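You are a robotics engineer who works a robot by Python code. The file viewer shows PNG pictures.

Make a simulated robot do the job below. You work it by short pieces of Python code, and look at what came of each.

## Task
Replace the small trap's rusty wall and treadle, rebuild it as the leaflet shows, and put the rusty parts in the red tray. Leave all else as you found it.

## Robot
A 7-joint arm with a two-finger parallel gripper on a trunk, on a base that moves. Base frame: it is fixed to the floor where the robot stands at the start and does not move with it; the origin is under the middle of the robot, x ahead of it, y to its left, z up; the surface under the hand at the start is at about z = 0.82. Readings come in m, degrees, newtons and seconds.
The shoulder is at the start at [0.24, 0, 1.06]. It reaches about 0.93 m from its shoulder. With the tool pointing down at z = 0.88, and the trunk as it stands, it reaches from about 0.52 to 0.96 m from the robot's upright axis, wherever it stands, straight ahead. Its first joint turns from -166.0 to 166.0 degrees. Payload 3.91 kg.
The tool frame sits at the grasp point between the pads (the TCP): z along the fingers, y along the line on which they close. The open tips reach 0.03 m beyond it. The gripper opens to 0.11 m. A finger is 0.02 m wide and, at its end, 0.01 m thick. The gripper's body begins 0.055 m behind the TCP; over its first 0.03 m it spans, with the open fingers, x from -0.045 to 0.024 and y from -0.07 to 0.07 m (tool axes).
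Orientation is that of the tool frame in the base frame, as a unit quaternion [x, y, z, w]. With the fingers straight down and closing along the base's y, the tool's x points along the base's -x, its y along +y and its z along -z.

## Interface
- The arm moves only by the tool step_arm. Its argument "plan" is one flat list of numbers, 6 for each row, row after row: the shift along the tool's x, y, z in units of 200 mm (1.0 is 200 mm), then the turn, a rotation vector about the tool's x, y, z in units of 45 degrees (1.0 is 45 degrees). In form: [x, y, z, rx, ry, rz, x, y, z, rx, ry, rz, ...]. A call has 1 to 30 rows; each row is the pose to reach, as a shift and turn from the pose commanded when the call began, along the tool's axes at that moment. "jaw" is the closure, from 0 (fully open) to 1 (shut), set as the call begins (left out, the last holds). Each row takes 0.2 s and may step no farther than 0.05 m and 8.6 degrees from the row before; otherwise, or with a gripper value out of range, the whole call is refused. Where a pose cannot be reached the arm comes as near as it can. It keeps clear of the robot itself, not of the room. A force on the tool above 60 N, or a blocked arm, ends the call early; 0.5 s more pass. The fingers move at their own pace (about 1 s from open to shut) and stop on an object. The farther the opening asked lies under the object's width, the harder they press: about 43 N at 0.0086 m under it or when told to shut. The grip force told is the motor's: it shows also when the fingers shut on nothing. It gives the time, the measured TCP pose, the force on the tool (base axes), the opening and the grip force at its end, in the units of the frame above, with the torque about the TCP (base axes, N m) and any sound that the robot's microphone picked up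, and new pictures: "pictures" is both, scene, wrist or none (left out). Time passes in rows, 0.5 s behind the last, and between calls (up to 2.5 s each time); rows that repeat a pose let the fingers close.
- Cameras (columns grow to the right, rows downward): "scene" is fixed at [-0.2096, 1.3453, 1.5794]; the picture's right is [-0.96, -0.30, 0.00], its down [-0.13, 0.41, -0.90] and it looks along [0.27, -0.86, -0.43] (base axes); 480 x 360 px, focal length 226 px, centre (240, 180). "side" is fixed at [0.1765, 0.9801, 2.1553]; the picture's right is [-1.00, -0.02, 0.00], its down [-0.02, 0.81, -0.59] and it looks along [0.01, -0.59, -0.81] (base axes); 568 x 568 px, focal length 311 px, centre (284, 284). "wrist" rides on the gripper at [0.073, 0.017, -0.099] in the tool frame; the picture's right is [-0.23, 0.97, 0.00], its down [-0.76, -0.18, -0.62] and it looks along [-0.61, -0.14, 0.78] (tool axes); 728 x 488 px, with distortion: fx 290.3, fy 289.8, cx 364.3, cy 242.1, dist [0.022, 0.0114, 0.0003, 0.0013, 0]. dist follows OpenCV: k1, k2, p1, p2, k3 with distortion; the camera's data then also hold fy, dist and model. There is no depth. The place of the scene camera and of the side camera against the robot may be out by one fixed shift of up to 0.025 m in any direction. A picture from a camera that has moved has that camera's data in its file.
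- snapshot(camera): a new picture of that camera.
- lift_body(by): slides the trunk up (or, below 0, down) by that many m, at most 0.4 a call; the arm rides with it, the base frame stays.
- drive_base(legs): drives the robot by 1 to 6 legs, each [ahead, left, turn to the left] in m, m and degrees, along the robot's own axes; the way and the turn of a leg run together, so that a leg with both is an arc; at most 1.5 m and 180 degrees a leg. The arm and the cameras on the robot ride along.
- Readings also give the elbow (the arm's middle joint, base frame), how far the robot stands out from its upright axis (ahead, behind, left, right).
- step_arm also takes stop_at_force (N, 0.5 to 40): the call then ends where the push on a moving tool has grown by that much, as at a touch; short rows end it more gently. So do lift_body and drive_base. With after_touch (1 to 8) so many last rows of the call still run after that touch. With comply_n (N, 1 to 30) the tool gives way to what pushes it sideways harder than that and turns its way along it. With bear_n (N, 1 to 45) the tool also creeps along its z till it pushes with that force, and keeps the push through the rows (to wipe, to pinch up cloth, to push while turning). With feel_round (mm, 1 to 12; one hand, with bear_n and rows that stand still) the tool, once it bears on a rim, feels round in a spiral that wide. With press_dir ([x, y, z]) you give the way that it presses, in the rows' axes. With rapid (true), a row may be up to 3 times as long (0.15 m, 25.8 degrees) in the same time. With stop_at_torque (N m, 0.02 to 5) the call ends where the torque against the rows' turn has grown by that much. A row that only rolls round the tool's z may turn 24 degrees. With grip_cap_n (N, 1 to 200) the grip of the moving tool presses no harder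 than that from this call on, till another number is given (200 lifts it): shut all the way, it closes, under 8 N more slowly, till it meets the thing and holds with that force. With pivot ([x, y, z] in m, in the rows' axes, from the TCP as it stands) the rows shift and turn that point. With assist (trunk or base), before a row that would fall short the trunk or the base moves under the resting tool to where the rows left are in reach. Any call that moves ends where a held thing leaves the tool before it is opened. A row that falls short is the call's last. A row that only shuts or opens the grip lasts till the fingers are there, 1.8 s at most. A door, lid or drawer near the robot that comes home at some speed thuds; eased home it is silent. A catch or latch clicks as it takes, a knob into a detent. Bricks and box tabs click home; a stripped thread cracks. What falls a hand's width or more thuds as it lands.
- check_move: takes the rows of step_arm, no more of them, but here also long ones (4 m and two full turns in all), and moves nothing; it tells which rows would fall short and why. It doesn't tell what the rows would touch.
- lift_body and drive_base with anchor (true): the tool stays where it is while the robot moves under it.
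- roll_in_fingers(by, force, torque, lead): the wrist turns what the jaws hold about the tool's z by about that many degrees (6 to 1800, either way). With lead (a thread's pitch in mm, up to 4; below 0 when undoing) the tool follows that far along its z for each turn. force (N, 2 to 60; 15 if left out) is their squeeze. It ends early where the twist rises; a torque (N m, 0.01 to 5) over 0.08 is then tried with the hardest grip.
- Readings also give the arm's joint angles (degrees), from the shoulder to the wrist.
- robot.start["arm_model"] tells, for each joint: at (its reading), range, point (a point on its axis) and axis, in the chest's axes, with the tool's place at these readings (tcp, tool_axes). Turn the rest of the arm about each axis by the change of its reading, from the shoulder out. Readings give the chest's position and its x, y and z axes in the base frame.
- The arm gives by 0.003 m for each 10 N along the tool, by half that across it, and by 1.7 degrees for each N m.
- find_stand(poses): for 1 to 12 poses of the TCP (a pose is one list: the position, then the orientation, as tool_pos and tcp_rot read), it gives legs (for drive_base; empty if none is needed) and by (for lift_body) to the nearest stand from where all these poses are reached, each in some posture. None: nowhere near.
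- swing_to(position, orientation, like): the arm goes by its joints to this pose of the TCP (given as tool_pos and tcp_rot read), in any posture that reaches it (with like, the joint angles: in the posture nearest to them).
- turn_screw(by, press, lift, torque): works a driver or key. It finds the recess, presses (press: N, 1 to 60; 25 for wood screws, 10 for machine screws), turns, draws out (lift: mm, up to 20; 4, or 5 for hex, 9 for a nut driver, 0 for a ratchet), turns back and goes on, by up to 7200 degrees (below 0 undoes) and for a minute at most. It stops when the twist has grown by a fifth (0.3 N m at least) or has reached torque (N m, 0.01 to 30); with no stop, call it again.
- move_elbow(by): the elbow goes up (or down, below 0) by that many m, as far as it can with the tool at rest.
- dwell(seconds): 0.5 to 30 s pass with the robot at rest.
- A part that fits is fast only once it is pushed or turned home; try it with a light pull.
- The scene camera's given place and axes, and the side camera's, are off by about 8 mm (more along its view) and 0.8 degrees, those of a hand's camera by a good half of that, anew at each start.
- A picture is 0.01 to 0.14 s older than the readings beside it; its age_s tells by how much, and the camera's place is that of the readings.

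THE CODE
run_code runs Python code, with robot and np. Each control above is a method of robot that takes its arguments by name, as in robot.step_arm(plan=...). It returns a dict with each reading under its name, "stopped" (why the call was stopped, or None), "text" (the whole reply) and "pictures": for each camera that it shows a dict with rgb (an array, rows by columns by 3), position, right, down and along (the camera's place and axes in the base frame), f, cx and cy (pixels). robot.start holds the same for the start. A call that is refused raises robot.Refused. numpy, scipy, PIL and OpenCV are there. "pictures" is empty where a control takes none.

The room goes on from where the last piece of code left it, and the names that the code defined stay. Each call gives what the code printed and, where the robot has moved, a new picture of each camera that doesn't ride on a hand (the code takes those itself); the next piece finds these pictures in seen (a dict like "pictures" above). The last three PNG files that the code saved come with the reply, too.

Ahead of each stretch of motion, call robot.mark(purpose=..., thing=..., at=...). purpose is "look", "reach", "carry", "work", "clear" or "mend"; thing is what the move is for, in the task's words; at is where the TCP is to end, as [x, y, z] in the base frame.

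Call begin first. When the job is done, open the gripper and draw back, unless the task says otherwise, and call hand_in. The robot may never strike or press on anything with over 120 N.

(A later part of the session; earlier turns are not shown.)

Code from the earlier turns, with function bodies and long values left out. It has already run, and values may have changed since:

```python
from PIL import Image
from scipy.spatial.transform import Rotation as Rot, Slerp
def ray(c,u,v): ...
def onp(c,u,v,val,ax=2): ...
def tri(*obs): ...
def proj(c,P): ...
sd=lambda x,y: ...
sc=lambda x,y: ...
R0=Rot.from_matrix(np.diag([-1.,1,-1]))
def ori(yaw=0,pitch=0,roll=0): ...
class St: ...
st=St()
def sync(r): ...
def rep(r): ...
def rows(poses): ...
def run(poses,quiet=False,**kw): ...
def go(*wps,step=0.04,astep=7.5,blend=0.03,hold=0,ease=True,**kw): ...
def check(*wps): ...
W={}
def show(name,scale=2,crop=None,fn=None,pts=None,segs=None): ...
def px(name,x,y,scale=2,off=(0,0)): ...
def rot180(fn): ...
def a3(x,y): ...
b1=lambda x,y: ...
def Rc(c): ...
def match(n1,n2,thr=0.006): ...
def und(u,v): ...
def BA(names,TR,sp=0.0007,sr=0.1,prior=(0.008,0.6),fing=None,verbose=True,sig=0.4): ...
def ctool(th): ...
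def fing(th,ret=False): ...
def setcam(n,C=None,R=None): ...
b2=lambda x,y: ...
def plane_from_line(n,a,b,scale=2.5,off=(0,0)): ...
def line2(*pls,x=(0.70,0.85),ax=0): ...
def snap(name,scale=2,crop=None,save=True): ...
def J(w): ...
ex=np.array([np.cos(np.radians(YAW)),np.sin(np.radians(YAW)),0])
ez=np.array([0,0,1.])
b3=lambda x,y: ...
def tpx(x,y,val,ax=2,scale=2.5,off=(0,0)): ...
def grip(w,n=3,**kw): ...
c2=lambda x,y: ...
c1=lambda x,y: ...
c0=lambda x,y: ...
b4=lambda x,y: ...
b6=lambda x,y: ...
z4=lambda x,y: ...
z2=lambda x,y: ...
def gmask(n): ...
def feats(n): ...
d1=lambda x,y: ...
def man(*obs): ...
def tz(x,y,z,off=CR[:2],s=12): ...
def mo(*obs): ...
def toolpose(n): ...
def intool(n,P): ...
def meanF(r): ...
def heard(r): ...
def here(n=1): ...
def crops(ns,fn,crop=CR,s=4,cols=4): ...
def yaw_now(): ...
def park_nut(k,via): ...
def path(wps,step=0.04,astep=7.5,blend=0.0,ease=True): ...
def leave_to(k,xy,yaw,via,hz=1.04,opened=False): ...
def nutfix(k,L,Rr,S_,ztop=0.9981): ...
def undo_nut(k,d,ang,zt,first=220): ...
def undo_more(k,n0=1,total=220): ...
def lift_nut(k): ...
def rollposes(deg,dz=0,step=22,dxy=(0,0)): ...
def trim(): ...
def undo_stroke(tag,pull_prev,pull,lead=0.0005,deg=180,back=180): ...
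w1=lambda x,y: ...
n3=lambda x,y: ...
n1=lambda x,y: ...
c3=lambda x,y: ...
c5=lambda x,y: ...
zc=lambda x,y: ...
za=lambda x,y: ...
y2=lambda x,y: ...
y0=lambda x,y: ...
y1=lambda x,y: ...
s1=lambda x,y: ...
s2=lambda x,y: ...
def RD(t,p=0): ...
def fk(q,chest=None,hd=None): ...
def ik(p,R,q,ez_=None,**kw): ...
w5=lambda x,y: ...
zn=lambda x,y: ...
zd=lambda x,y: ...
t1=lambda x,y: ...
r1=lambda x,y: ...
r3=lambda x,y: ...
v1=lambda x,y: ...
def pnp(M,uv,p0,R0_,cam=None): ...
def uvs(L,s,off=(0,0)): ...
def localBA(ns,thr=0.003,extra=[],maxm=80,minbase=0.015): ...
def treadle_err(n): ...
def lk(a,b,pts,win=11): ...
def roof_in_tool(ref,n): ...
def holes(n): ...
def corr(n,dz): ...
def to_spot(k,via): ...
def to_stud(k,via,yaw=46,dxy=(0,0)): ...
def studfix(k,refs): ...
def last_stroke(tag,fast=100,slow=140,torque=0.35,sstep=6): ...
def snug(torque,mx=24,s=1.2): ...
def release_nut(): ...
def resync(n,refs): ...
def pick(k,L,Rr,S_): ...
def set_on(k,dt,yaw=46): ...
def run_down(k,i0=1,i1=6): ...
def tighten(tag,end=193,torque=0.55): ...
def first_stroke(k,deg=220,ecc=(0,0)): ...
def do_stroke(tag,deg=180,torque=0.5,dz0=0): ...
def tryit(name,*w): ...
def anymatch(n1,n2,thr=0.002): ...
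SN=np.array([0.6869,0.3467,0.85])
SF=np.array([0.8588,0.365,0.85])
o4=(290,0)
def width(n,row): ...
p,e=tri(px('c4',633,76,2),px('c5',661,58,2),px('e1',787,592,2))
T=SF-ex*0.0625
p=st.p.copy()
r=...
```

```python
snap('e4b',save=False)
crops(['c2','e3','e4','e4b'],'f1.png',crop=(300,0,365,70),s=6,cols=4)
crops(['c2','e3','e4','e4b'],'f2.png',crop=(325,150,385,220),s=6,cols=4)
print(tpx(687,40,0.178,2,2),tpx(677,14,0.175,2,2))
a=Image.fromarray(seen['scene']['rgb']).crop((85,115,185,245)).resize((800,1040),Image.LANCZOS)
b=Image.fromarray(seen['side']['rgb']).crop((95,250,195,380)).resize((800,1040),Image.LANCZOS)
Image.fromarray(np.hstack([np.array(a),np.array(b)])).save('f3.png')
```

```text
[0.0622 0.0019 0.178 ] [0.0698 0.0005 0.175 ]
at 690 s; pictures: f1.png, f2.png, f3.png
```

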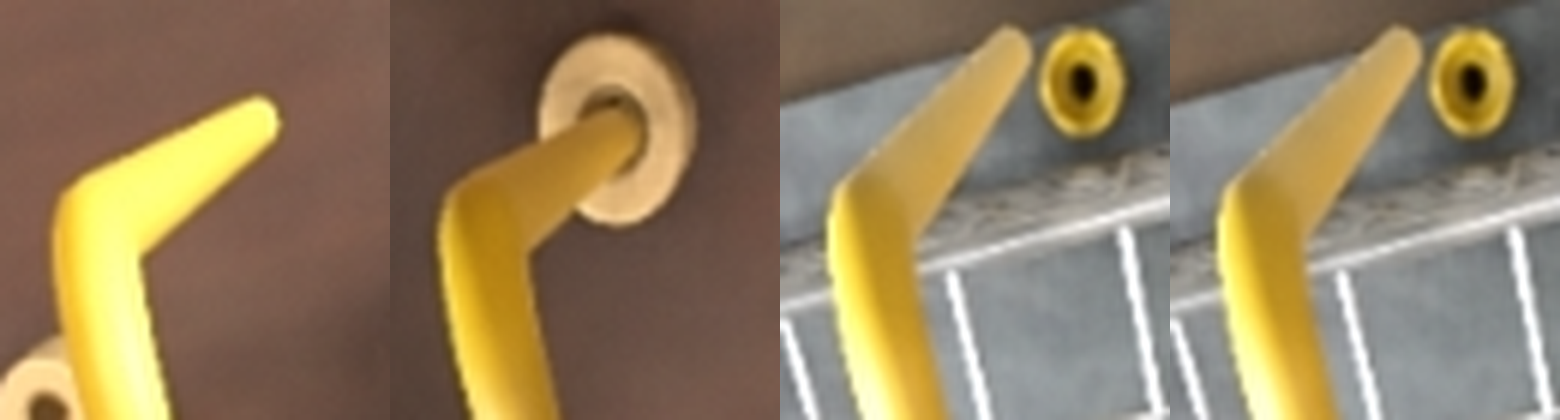

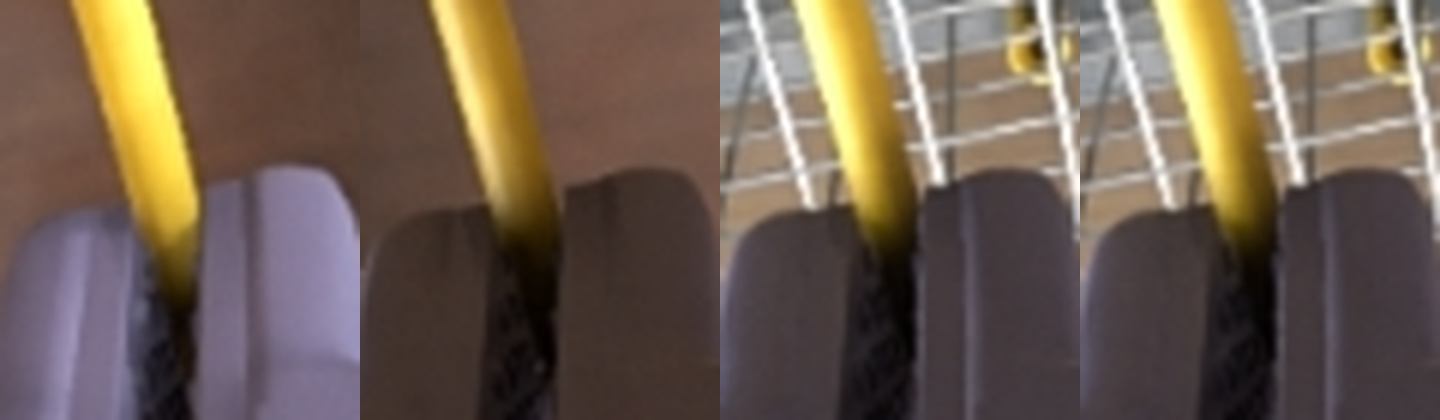

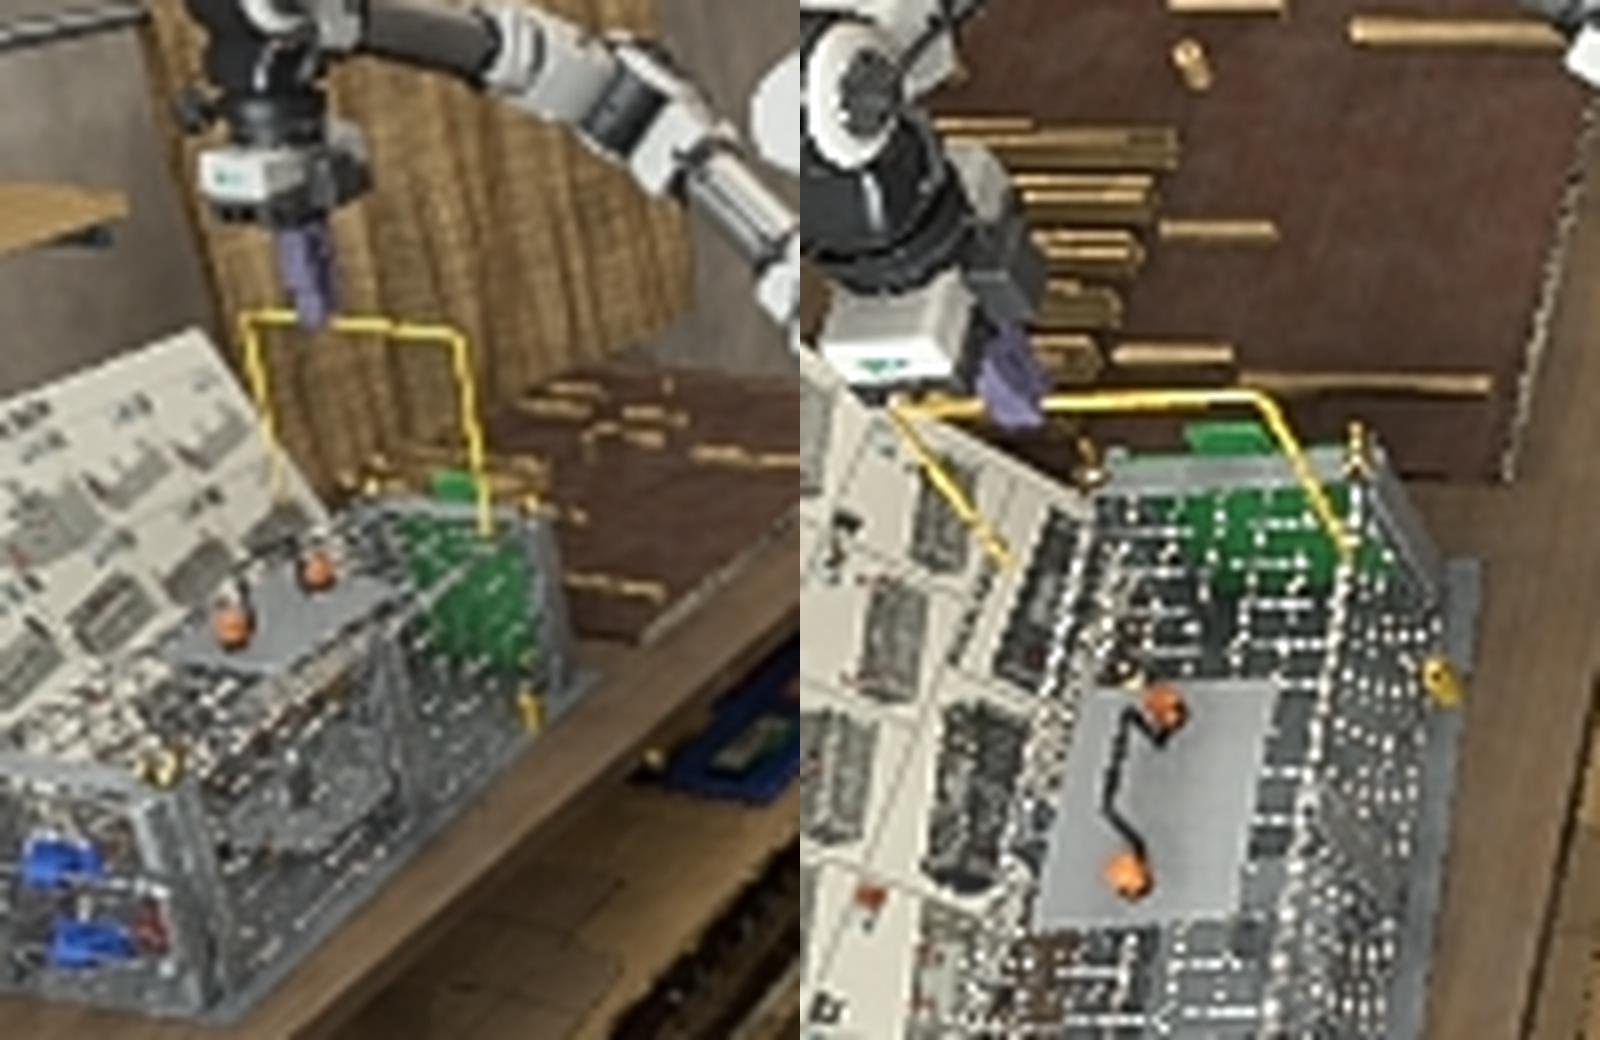

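```python
localBA(['t1_6','t2_6','t2_5','e4'],minbase=0.03)
p,R=toolpose('e4'); print(np.round(p,4),np.round((R*R0.inv()).as_euler('ZYX',degrees=True),2),W['e4']['tcp'])
print('far sock',onp(W['e4'],349.6,13.3,0.85,2),SF,'near',onp(W['e4'],378,157.2,0.85,2),SN)
print('tips',tpx(255,120,0.178,2,6,(300,0)),tpx(225,50,0.175,2,6,(300,0)))
print('corners',[tpx(*q,z,2,6,(300,0)) for q,z in [((97,225),0.028),((482-390,225),0.028),((872-780,225),0.025)]])
show('e4',12,(360,140,400,175),'f1.png',pts=[SN]); show('e4',12,(325,0,365,35),'f2.png',pts=[SF])
```

```text
t1_6 4; t2_6 8; t2_5 6; 
median 0.20824340995541912
t1_6 [-0.3  0.6 -0.1] [-0.17 -0.02 -0.08] | t2_6 [-0.3  0.  -0.7] [0.2 0.  0.1] | t2_5 [1.  0.3 0.8] [-0.   -0.04 -0.02] | e4 [-0.4 -0.9  0. ] [-0.16  0.12  0.01] | 
[0.796  0.3587 1.1823] [-173.93   -0.1     0.04] [0.7947 0.3601 1.1833]
far sock [0.8587 0.3637 0.85  ] [0.8588 0.365  0.85  ] near [0.6879 0.3457 0.85  ] [0.6869 0.3467 0.85  ]
tips [0.0625 0.0011 0.178 ] [ 0.0694 -0.0004  0.175 ]
corners [array([0.0625, 0.0007, 0.028 ]), array([0.0626, 0.0004, 0.028 ]), array([0.0627, 0.0008, 0.025 ])]
at 690 s; pictures: f1.png, f2.png
```

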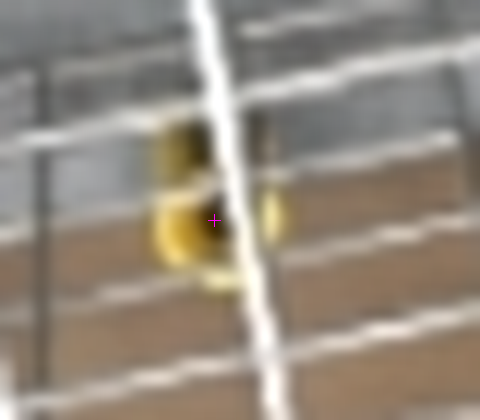

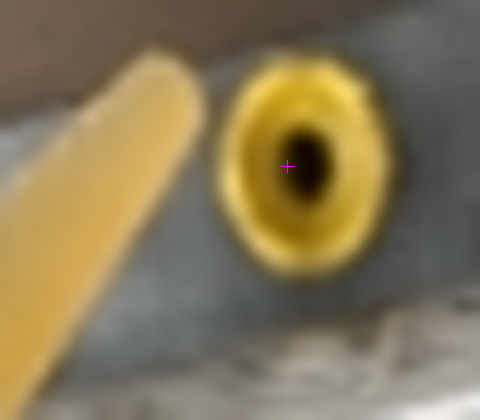

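```python
def bail_pose(tip,corner,tipw,yaw=5.9):
    a=tip-corner; a/=np.linalg.norm(a); x=np.array([1.,0,0]); x-=a*(a@x); x/=np.linalg.norm(x)
    Bt=np.c_[x,np.cross(a,x),a]
    e=np.array([np.cos(np.radians(yaw)),np.sin(np.radians(yaw)),0]); Bw=np.c_[e,np.cross(-ez,e),-ez]
    R=Rot.from_matrix(Bw@Bt.T); return tipw-R.apply(tip),R
TIP=np.array([0.0694,-0.0004,0.175]); COR=np.array([0.0627,0.0006,0.024])
st.p,st.R=toolpose('e4')
SF2=np.array([0.8587,0.3637,0.85])
p1,R1=bail_pose(TIP,COR,SF2+ez*0.012); print(p1,(R1*R0.inv()).as_euler('ZYX',degrees=True))
pa=p1.copy(); pa[2]=st.p[2]-0.010
r=go((pa,R1),(p1,R1),step=0.02,astep=1.5,blend=0.005,hold=1)
snap('e5',2); show('e5',12,(320,0,370,45),'f2.png')
```

```text
[0.7974 0.3581 1.0399] [-174.1      -2.5405    0.3794]
t 692.3 pos [0.7978, 0.3586, 1.0393] ypr [-173.8    2.3    0.2] F [-0.2, -0.8, -1.3] T [0.0, -0.01, 0.01] open 0.0036 grip 42.8 stopped None
   joints [24.0, 109.1, -73.5, 110.1, -63.9, 98.6, 84.9] elbow [0.7781, 0.0047, 1.1789] base [0.2172, 0.1075, 0.4] chest z 1.0518
   >> joints allow a turn about the tool's z of: [90.0, -260.0]
at 692 s; pictures: scene, side, e5.png, f2.png
```

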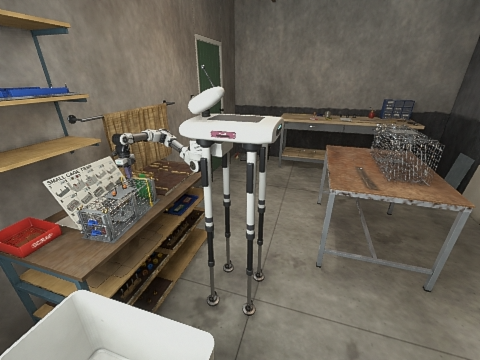

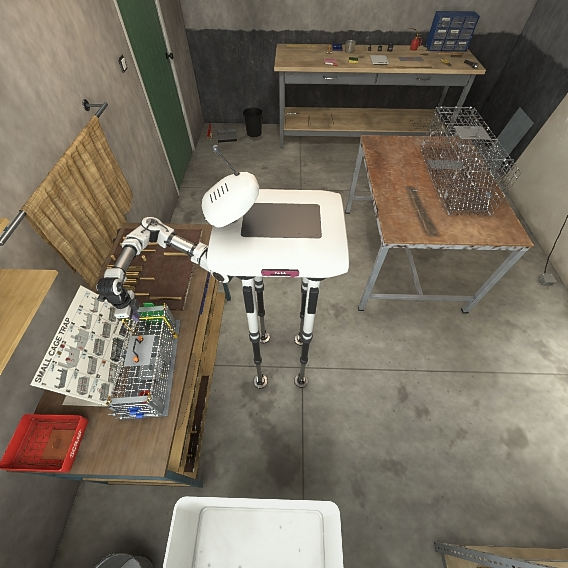

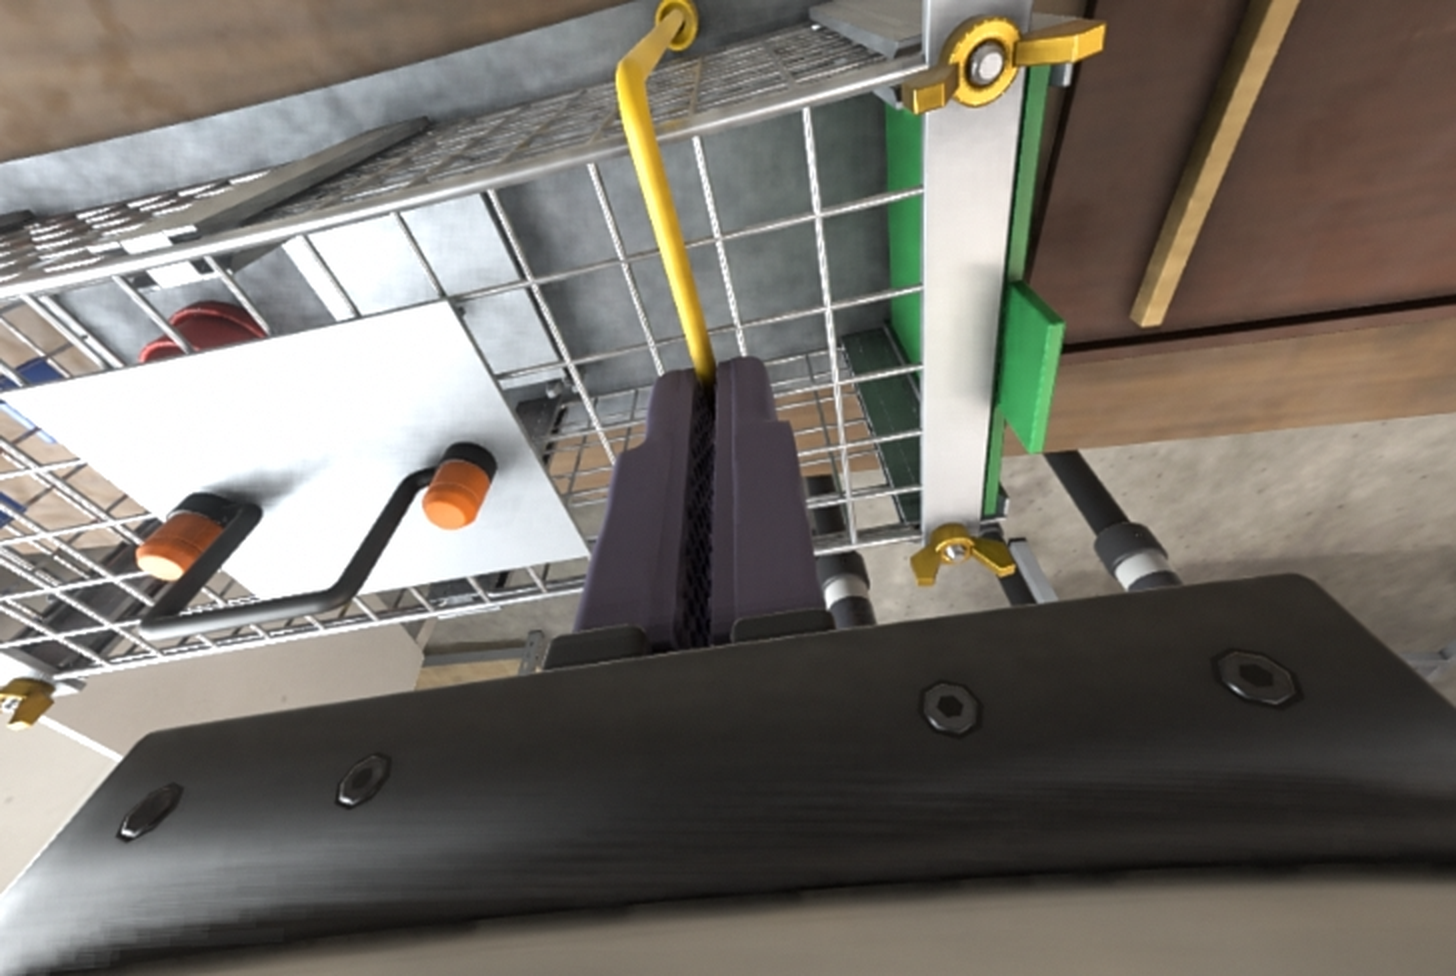

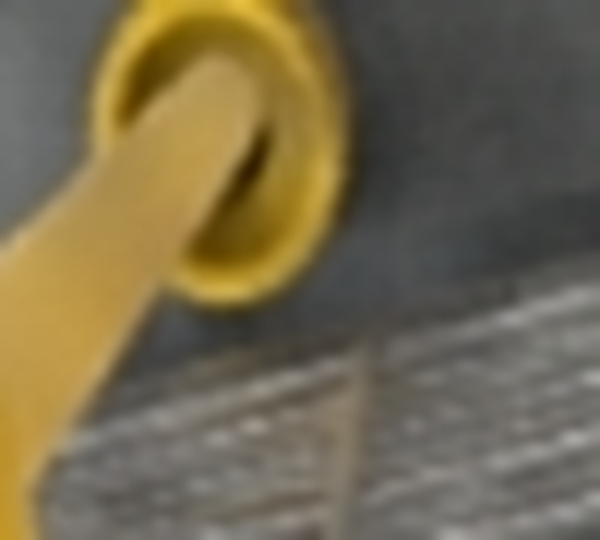

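```python
localBA(['t1_6','t2_6','e4','e5'],minbase=0.03)
for n in ['e4','e5']:
    p,R=toolpose(n); print(n,np.round(p,4),np.round((R*R0.inv()).as_euler('ZYX',degrees=True),2),W[n]['tcp'])
f4=onp(W['e4'],349.8,13.3,0.85,2); n4=onp(W['e4'],377.8,157.7,0.85,2); f5=onp(W['e5'],*px('e5',218,140,12,(320,0))[1:],0.85,2)
a=TIP-COR; a/=np.linalg.norm(a); xb=np.array([1.,0,0]); xb-=a*(a@xb); xb/=np.linalg.norm(xb)
tf=p+R.apply(TIP); tn=p+R.apply(TIP-xb*0.1725)
print('far sock',f4,f5,'tip',tf); print('near sock',n4,'tip',tn,'leg dir',R.apply(a))
c=robot.snapshot(camera='side')['pictures']['side']; s=robot.snapshot(camera='scene')['pictures']['scene']
A=Image.fromarray(s['rgb']).crop((130,180,170,230)).resize((640,800),Image.LANCZOS); B=Image.fromarray(c['rgb']).crop((150,305,190,355)).resize((640,800),Image.LANCZOS)
Image.fromarray(np.hstack([np.array(A),np.array(B)])).save('f3.png')
```

```text
t1_6 6; t2_6 23; e4 26; 
median 0.16567759124047932
t1_6 [-0.1  0.2 -0.3] [-0.14  0.06 -0.  ] | t2_6 [-0.  -0.  -0.1] [ 0.15 -0.13  0.22] | e4 [-0.2 -0.5  0. ] [-0.18  0.13 -0.04] | e5 [0.3 0.2 0.3] [ 0.09 -0.02 -0.15] | 
e4 [0.7962 0.3592 1.1823] [-173.98   -0.12    0.07] [0.7947 0.3601 1.1833]
e5 [0.7991 0.357  1.0391] [-174.04   -2.24    0.2 ] [0.7978 0.3586 1.0393]
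far sock [0.8588 0.3637 0.85  ] [0.859  0.3639 0.85  ] tip [0.8613 0.3633 0.8615]
near sock [0.6872 0.3464 0.85  ] tip [0.6897 0.3454 0.8606] leg dir [ 0.0049  0.0036 -1.    ]
at 692 s; pictures: f3.png
```

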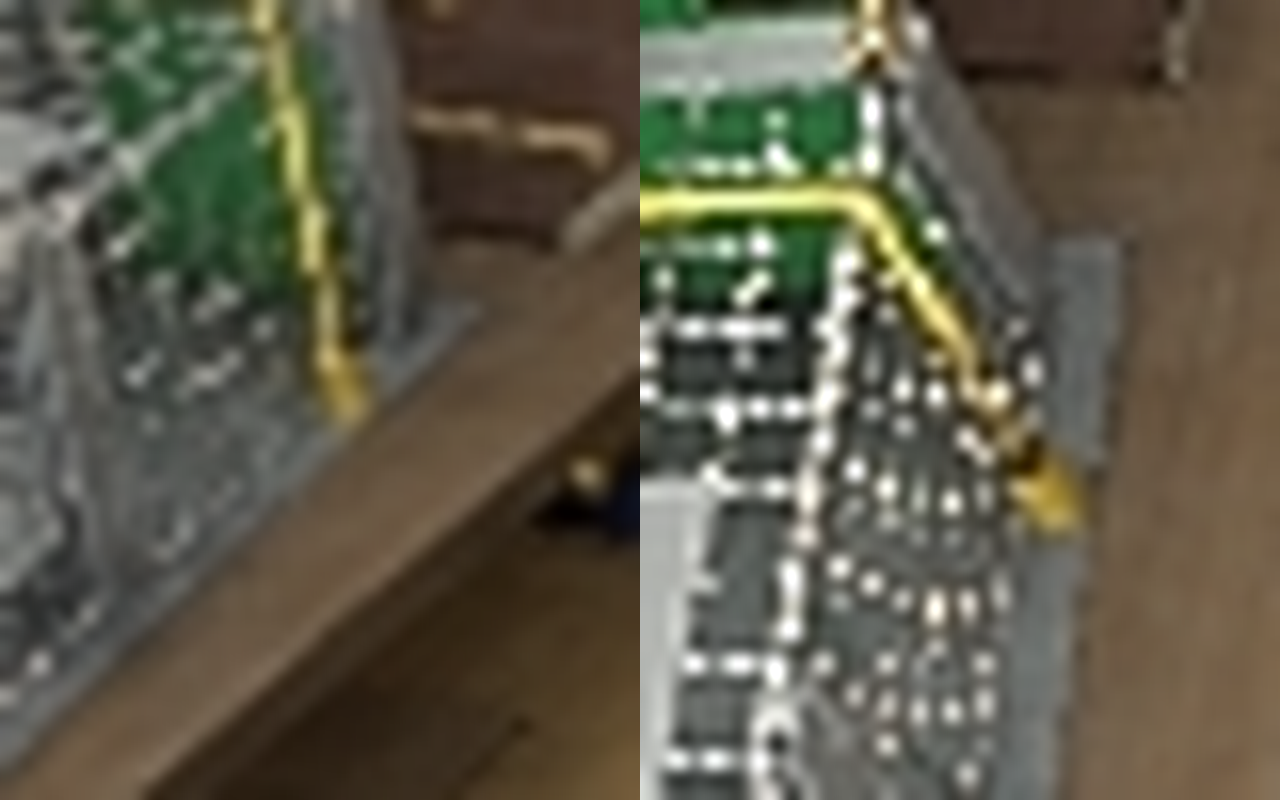

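```python
st.p,st.R=toolpose('e5')
S=(f4+f5)/2
p1,R1=bail_pose(TIP,COR,S+ez*0.005,yaw=5.8); p2=p1-ez*0.030; print(p1,p2)
r=go((p1,R1),(p2,R1),step=0.004,blend=0.001,ease=False,stop_at_force=6)
snap('e6',2); crops(['e5','e6'],'f2.png',crop=(300,0,365,70),s=8,cols=2)
```

```text
[0.7976 0.3583 1.0329] [0.7976 0.3583 1.0029]
END OFF by 0.0068
t 694.9 pos [0.7967, 0.3577, 1.0096] ypr [-174.3    2.7    0.7] F [1.0, -4.8, -1.6] T [-0.07, -0.05, 0.07] open 0.0036 grip 42.4 stopped stopped in row 10: the force on the tool changed by as much as was asked; the commanded pose now lies on the row's line, as far along as the tool got
   joints [24.0, 107.4, -76.6, 112.2, -66.1, 96.2, 85.9] elbow [0.7839, 0.0037, 1.1691] base [0.2172, 0.1075, 0.3] chest z 1.0517
   >> joints allow a turn about the tool's z of: [90.0, -260.0]
   >> heard: snap
   >> stopped in row 10: the force on the tool changed by as much as was asked; the commanded pose now lies on the row's line, as far along as the tool got
at 695 s; pictures: scene, side, e6.png, f2.png
```

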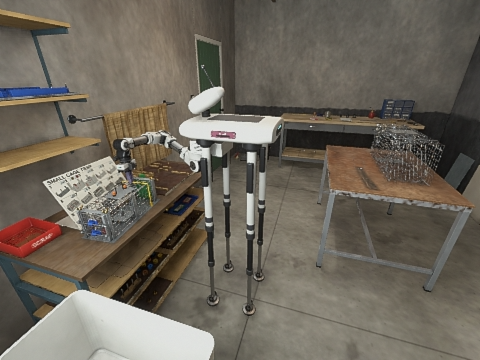

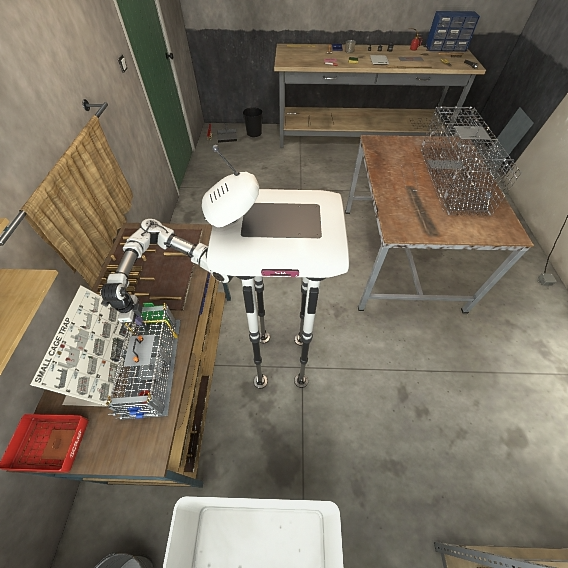

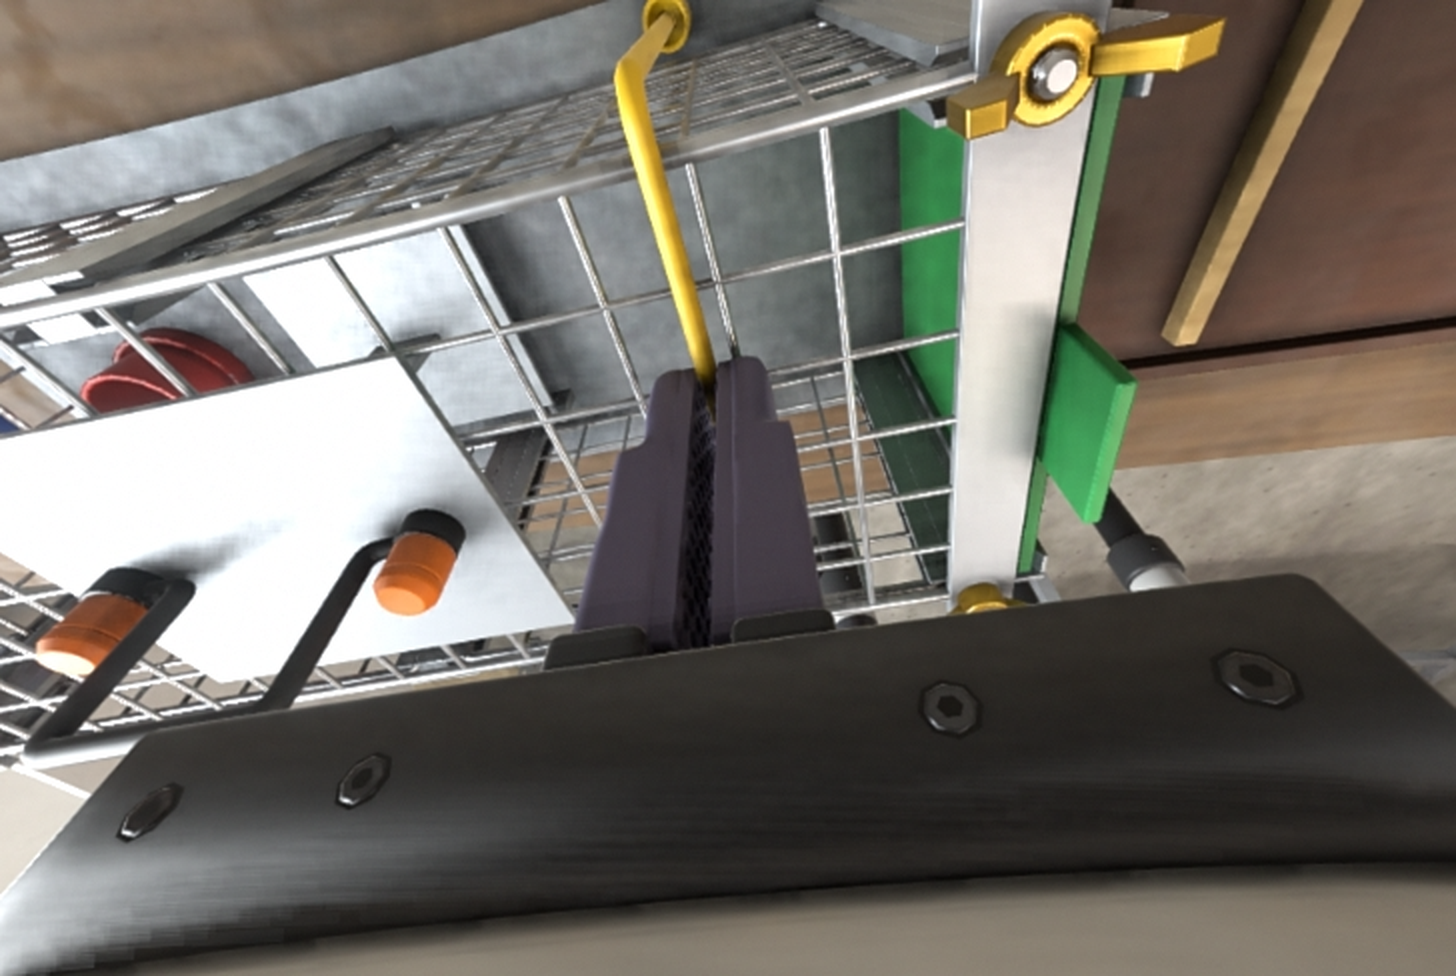

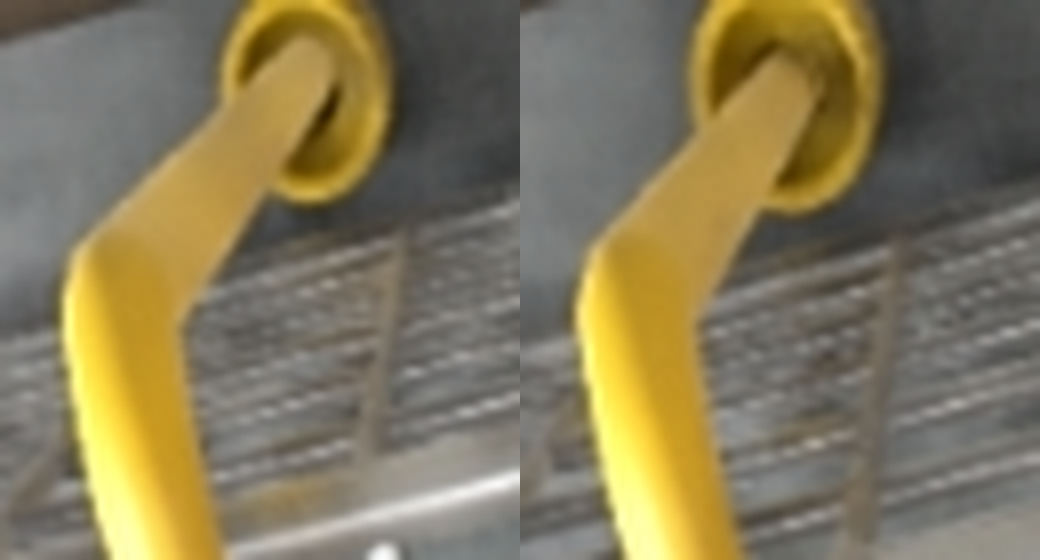

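```python
robot.mark(purpose='work',thing='bail',at=[0.7967,0.3572,1.0066])
st.R=R1
p=st.p+[0.0001,-0.0007,0]
r=go((p-ez*0.001,None),(p-ez*0.009,None),step=0.0012,blend=0.0003,ease=False,stop_at_force=15)
snap('e7',2,save=False); crops(['e6','e7'],'f2.png',crop=(290,0,420,240),s=4,cols=2)
localBA(['t2_6','e4','e5','e6','e7'],minbase=0.02)
for n in ['e5','e6','e7']:
    p,R=toolpose(n); print(n,np.round(p,4),np.round((R*R0.inv()).as_euler('ZYX',degrees=True),2),W[n]['tcp'])
```

```text
END OFF by 0.009
t 696.9 pos [0.7967, 0.3576, 1.0096] ypr [-174.3    2.7    0.6] F [1.6, -2.6, 1.7] T [-0.04, -0.05, 0.07] open 0.0036 grip 42.4 stopped stopped in row 7: the force on the tool changed by as much as was asked; the commanded pose now lies on the row's line, as far along as the tool got
   joints [24.1, 107.5, -76.6, 112.2, -66.0, 96.1, 85.9] elbow [0.7805, 0.0038, 1.1698] base [0.2172, 0.1075, 0.4] chest z 1.0516
   >> joints allow a turn about the tool's z of: [90.0, -260.0]
   >> stopped in row 7: the force on the tool changed by as much as was asked; the commanded pose now lies on the row's line, as far along as the tool got
t2_6 31; e4 10; e5 80; 
median 0.19958717630071438
t2_6 [ 0.1 -0.4  0.5] [-0.04 -0.21  0.21] | e4 [-0.2 -0.3 -0.4] [-0.05  0.26 -0.02] | e5 [-0.3  1.2  1.1] [-0.06 -0.04 -0.09] | e6 [ 0.2 -0.2  0.5] [ 0.1   0.04 -0.  ] | e7 [ 0.2 -0.4 -1.7] [ 0.06  0.01 -0.08] | 
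e5 [0.7984 0.358  1.0399] [-173.99   -2.23    0.36] [0.7978 0.3586 1.0393]
e6 [0.7977 0.3582 1.0086] [-174.32   -2.71    0.63] [0.7967 0.3577 1.0096]
e7 [0.7976 0.3578 1.0088] [-174.39   -2.71    0.52] [0.7967 0.3576 1.0096]
at 697 s; pictures: scene, side, f2.png
```

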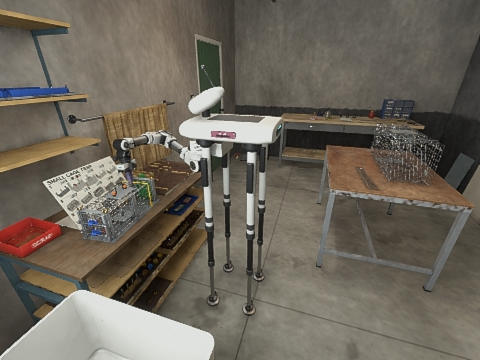

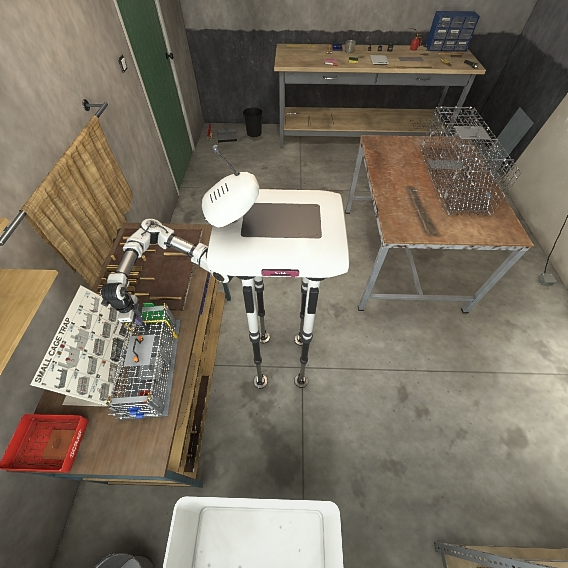

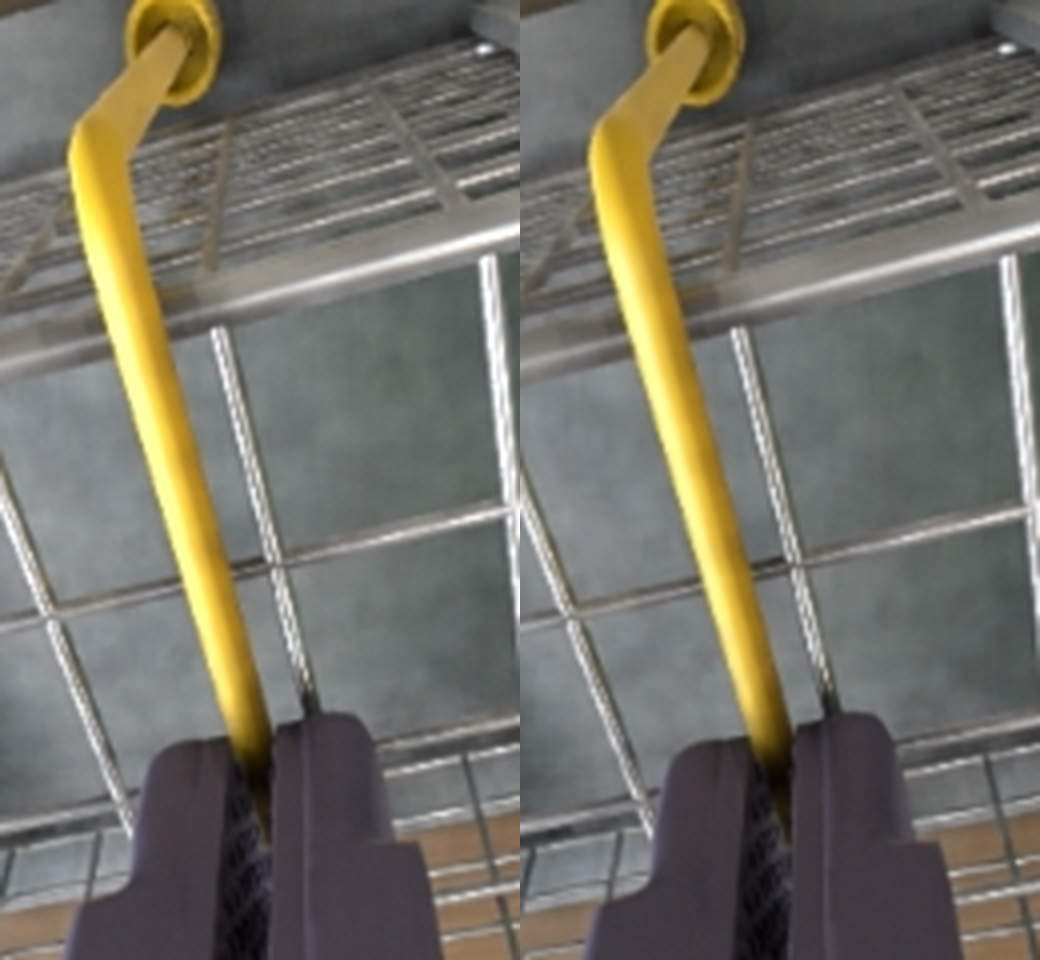

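```python
st.R=R1
p=st.p.copy()
ps=[(p+ez*z,st.R) for z in (0.0006,0.0012,0.0017,0.0017,0.0017)]
r=run(ps); print(meanF(r))
snap('e8',save=False); crops(['e7','e8'],'f2.png',crop=(290,0,420,240),s=4,cols=2)
```

```text
t 697.9 pos [0.7967, 0.3576, 1.0096] ypr [-174.3    2.7    0.6] F [1.5, -2.4, -2.1] T [-0.09, -0.03, 0.08] open 0.0036 grip 43.4 stopped None
   joints [24.1, 107.5, -76.6, 112.2, -66.0, 96.1, 85.9] elbow [0.7783, 0.0047, 1.1689] base [0.2172, 0.1075, 0.4] chest z 1.0517
   >> mean force: [0.93, -2.72, -1.52]
   >> joints allow a turn about the tool's z of: [90.0, -260.0]
[ 0.93 -2.72 -1.52]
at 698 s; pictures: scene, side, f2.png
```

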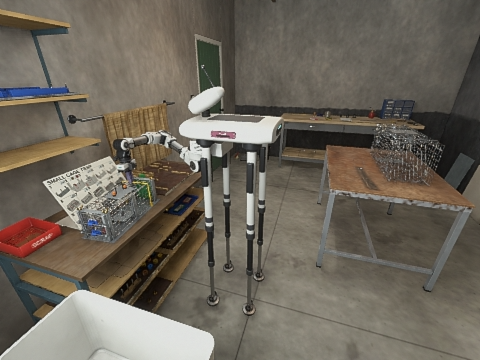

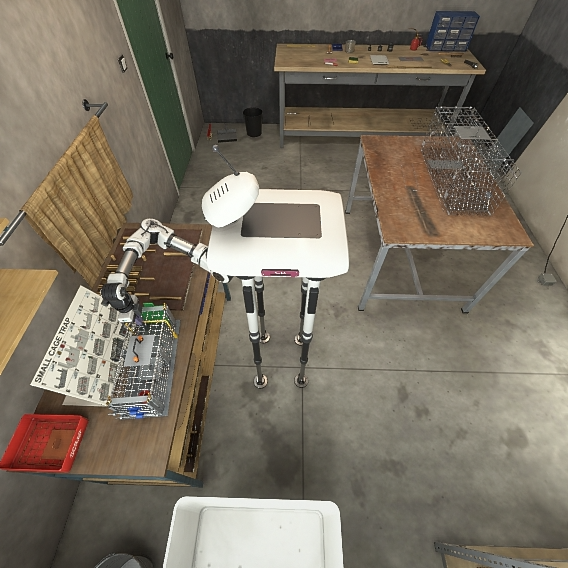

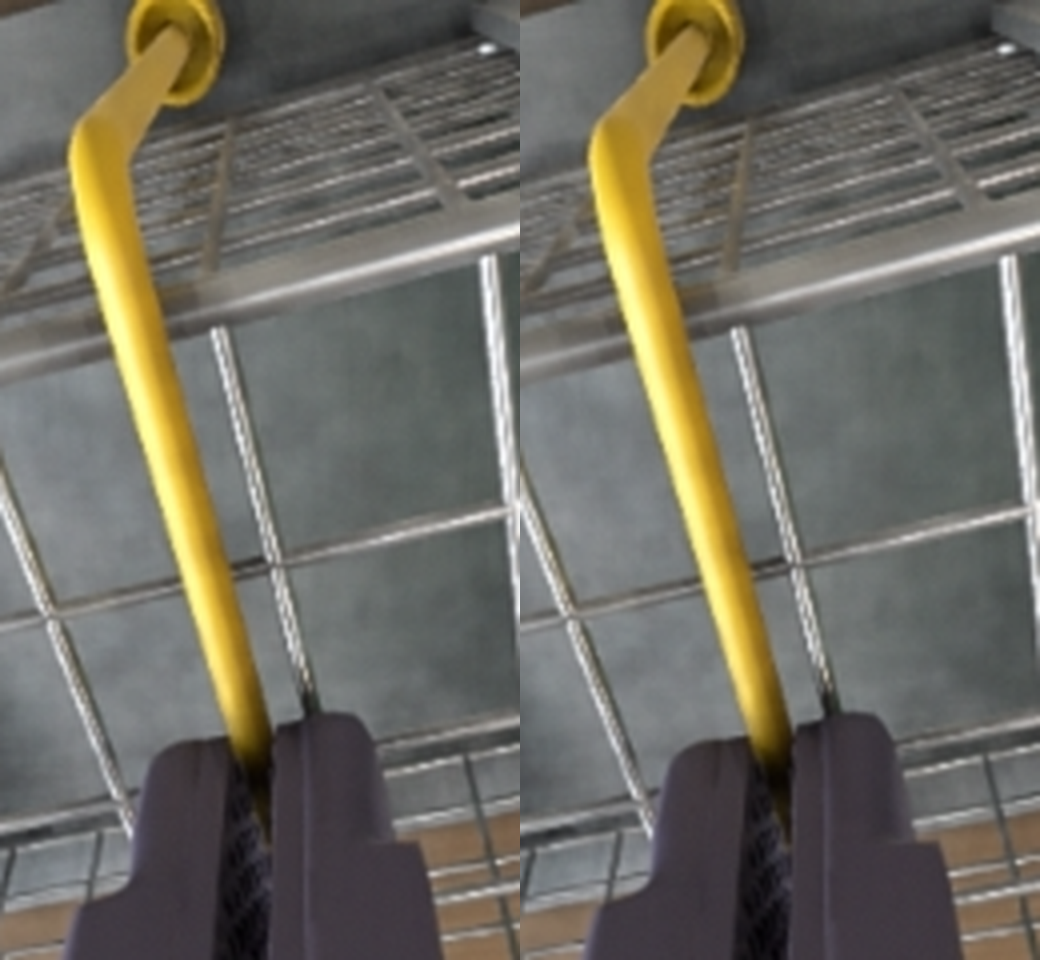

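```python
p=st.p.copy()
ps=[(p+ez*z,st.R) for z in (0.0006,0.0012,0.0012,0.0012)]
r=run(ps); print(meanF(r))
snap('e9',save=False); crops(['e8','e9'],'f2.png',crop=(290,0,420,240),s=4,cols=2)
```

```text
t 698.8 pos [0.7967, 0.3577, 1.0096] ypr [-174.3    2.7    0.7] F [1.3, -3.1, -5.9] T [-0.11, -0.09, 0.05] open 0.0036 grip 43.5 stopped None
   joints [24.1, 107.6, -76.6, 112.2, -66.0, 96.1, 85.9] elbow [0.7783, 0.0047, 1.1689] base [0.2172, 0.1076, 0.4] chest z 1.0516
   >> mean force: [0.56, -4.01, -4.91]
   >> joints allow a turn about the tool's z of: [90.0, -260.0]
[ 0.56 -4.01 -4.91]
at 699 s; pictures: scene, side, f2.png
```

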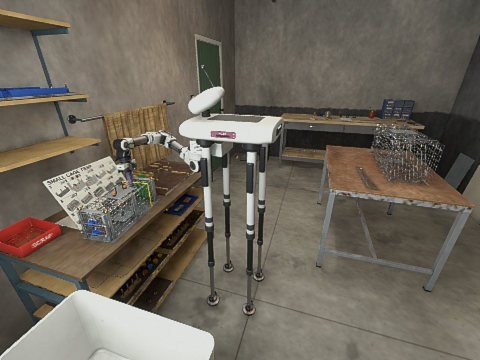

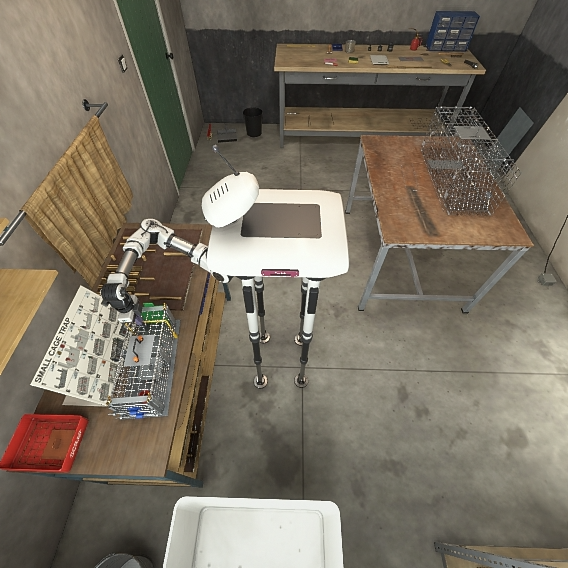

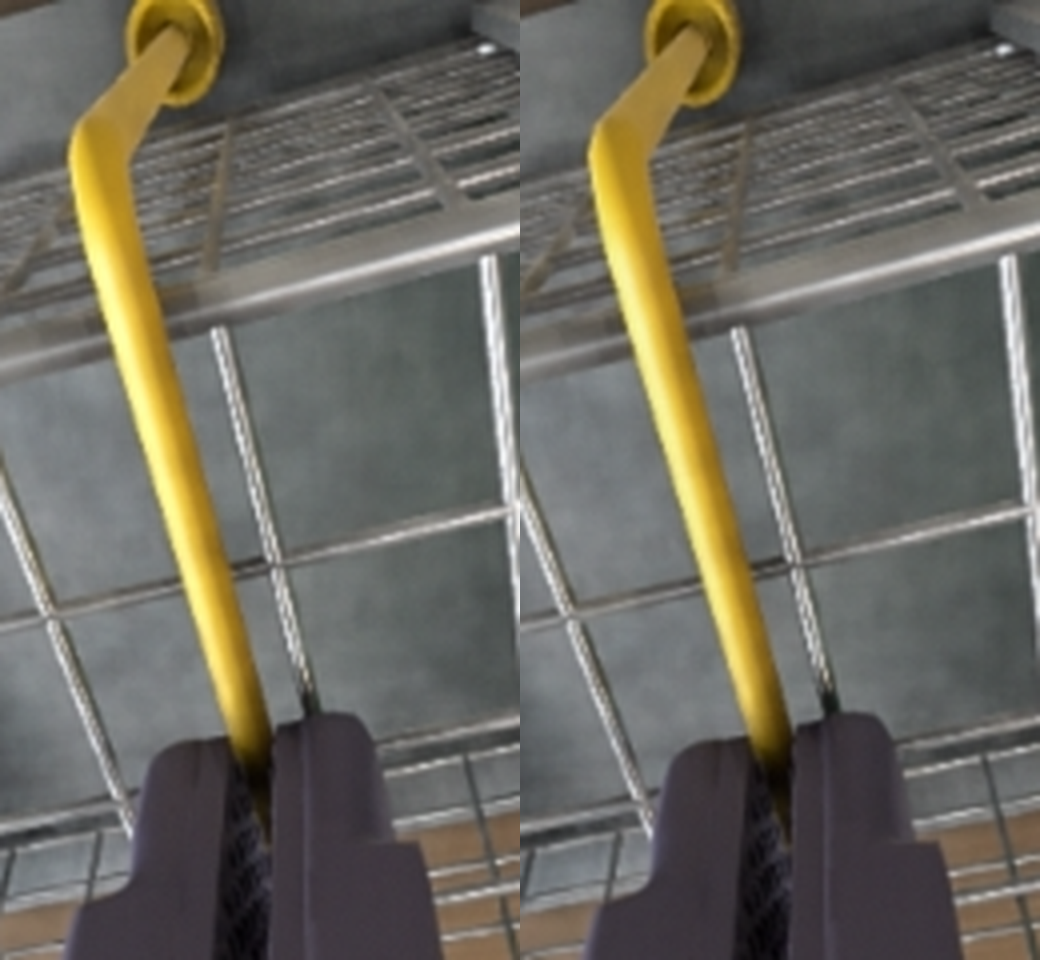

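```python
robot.mark(purpose='clear',thing='bail',at=[0.79,0.37,1.20])
p=st.p+[0,-0.0005,-0.0015]
r=run([(p,st.R)]*2,jaw=J(0.035),quiet=True); print(r['ft_force'],r['opening'],heard(r))
r=go((p+ez*0.05,None),([0.79,0.37,1.20],ori(-174)),blend=0.03,step=0.035)
snap('z1',2)
c=robot.snapshot(camera='side')['pictures']['side']; s=robot.snapshot(camera='scene')['pictures']['scene']
A=Image.fromarray(s['rgb']).crop((0,140,200,280)).resize((1400,980),Image.LANCZOS); A.save('f2.png')
B=Image.fromarray(c['rgb']).crop((0,215,220,485)).resize((1100,1350),Image.LANCZOS); B.save('f3.png')
```

```text
[-0.8, -0.6, 0.3] 0.0354 []
t 701.5 pos [0.7895, 0.3718, 1.2] ypr [-173.9    0.1   -0.1] F [-1.2, 0.0, 0.5] T [-0.01, 0.01, -0.04] open 0.0354 grip 0.1 stopped None
   joints [19.0, 122.2, -63.6, 91.7, -54.2, 111.0, 81.4] elbow [0.7468, 0.0428, 1.2577] base [0.2172, 0.1075, 0.4] chest z 1.0516
   >> joints allow a turn about the tool's z of: [90.0, -250.0]
at 701 s; pictures: scene, side, z1.png, f2.png, f3.png
```

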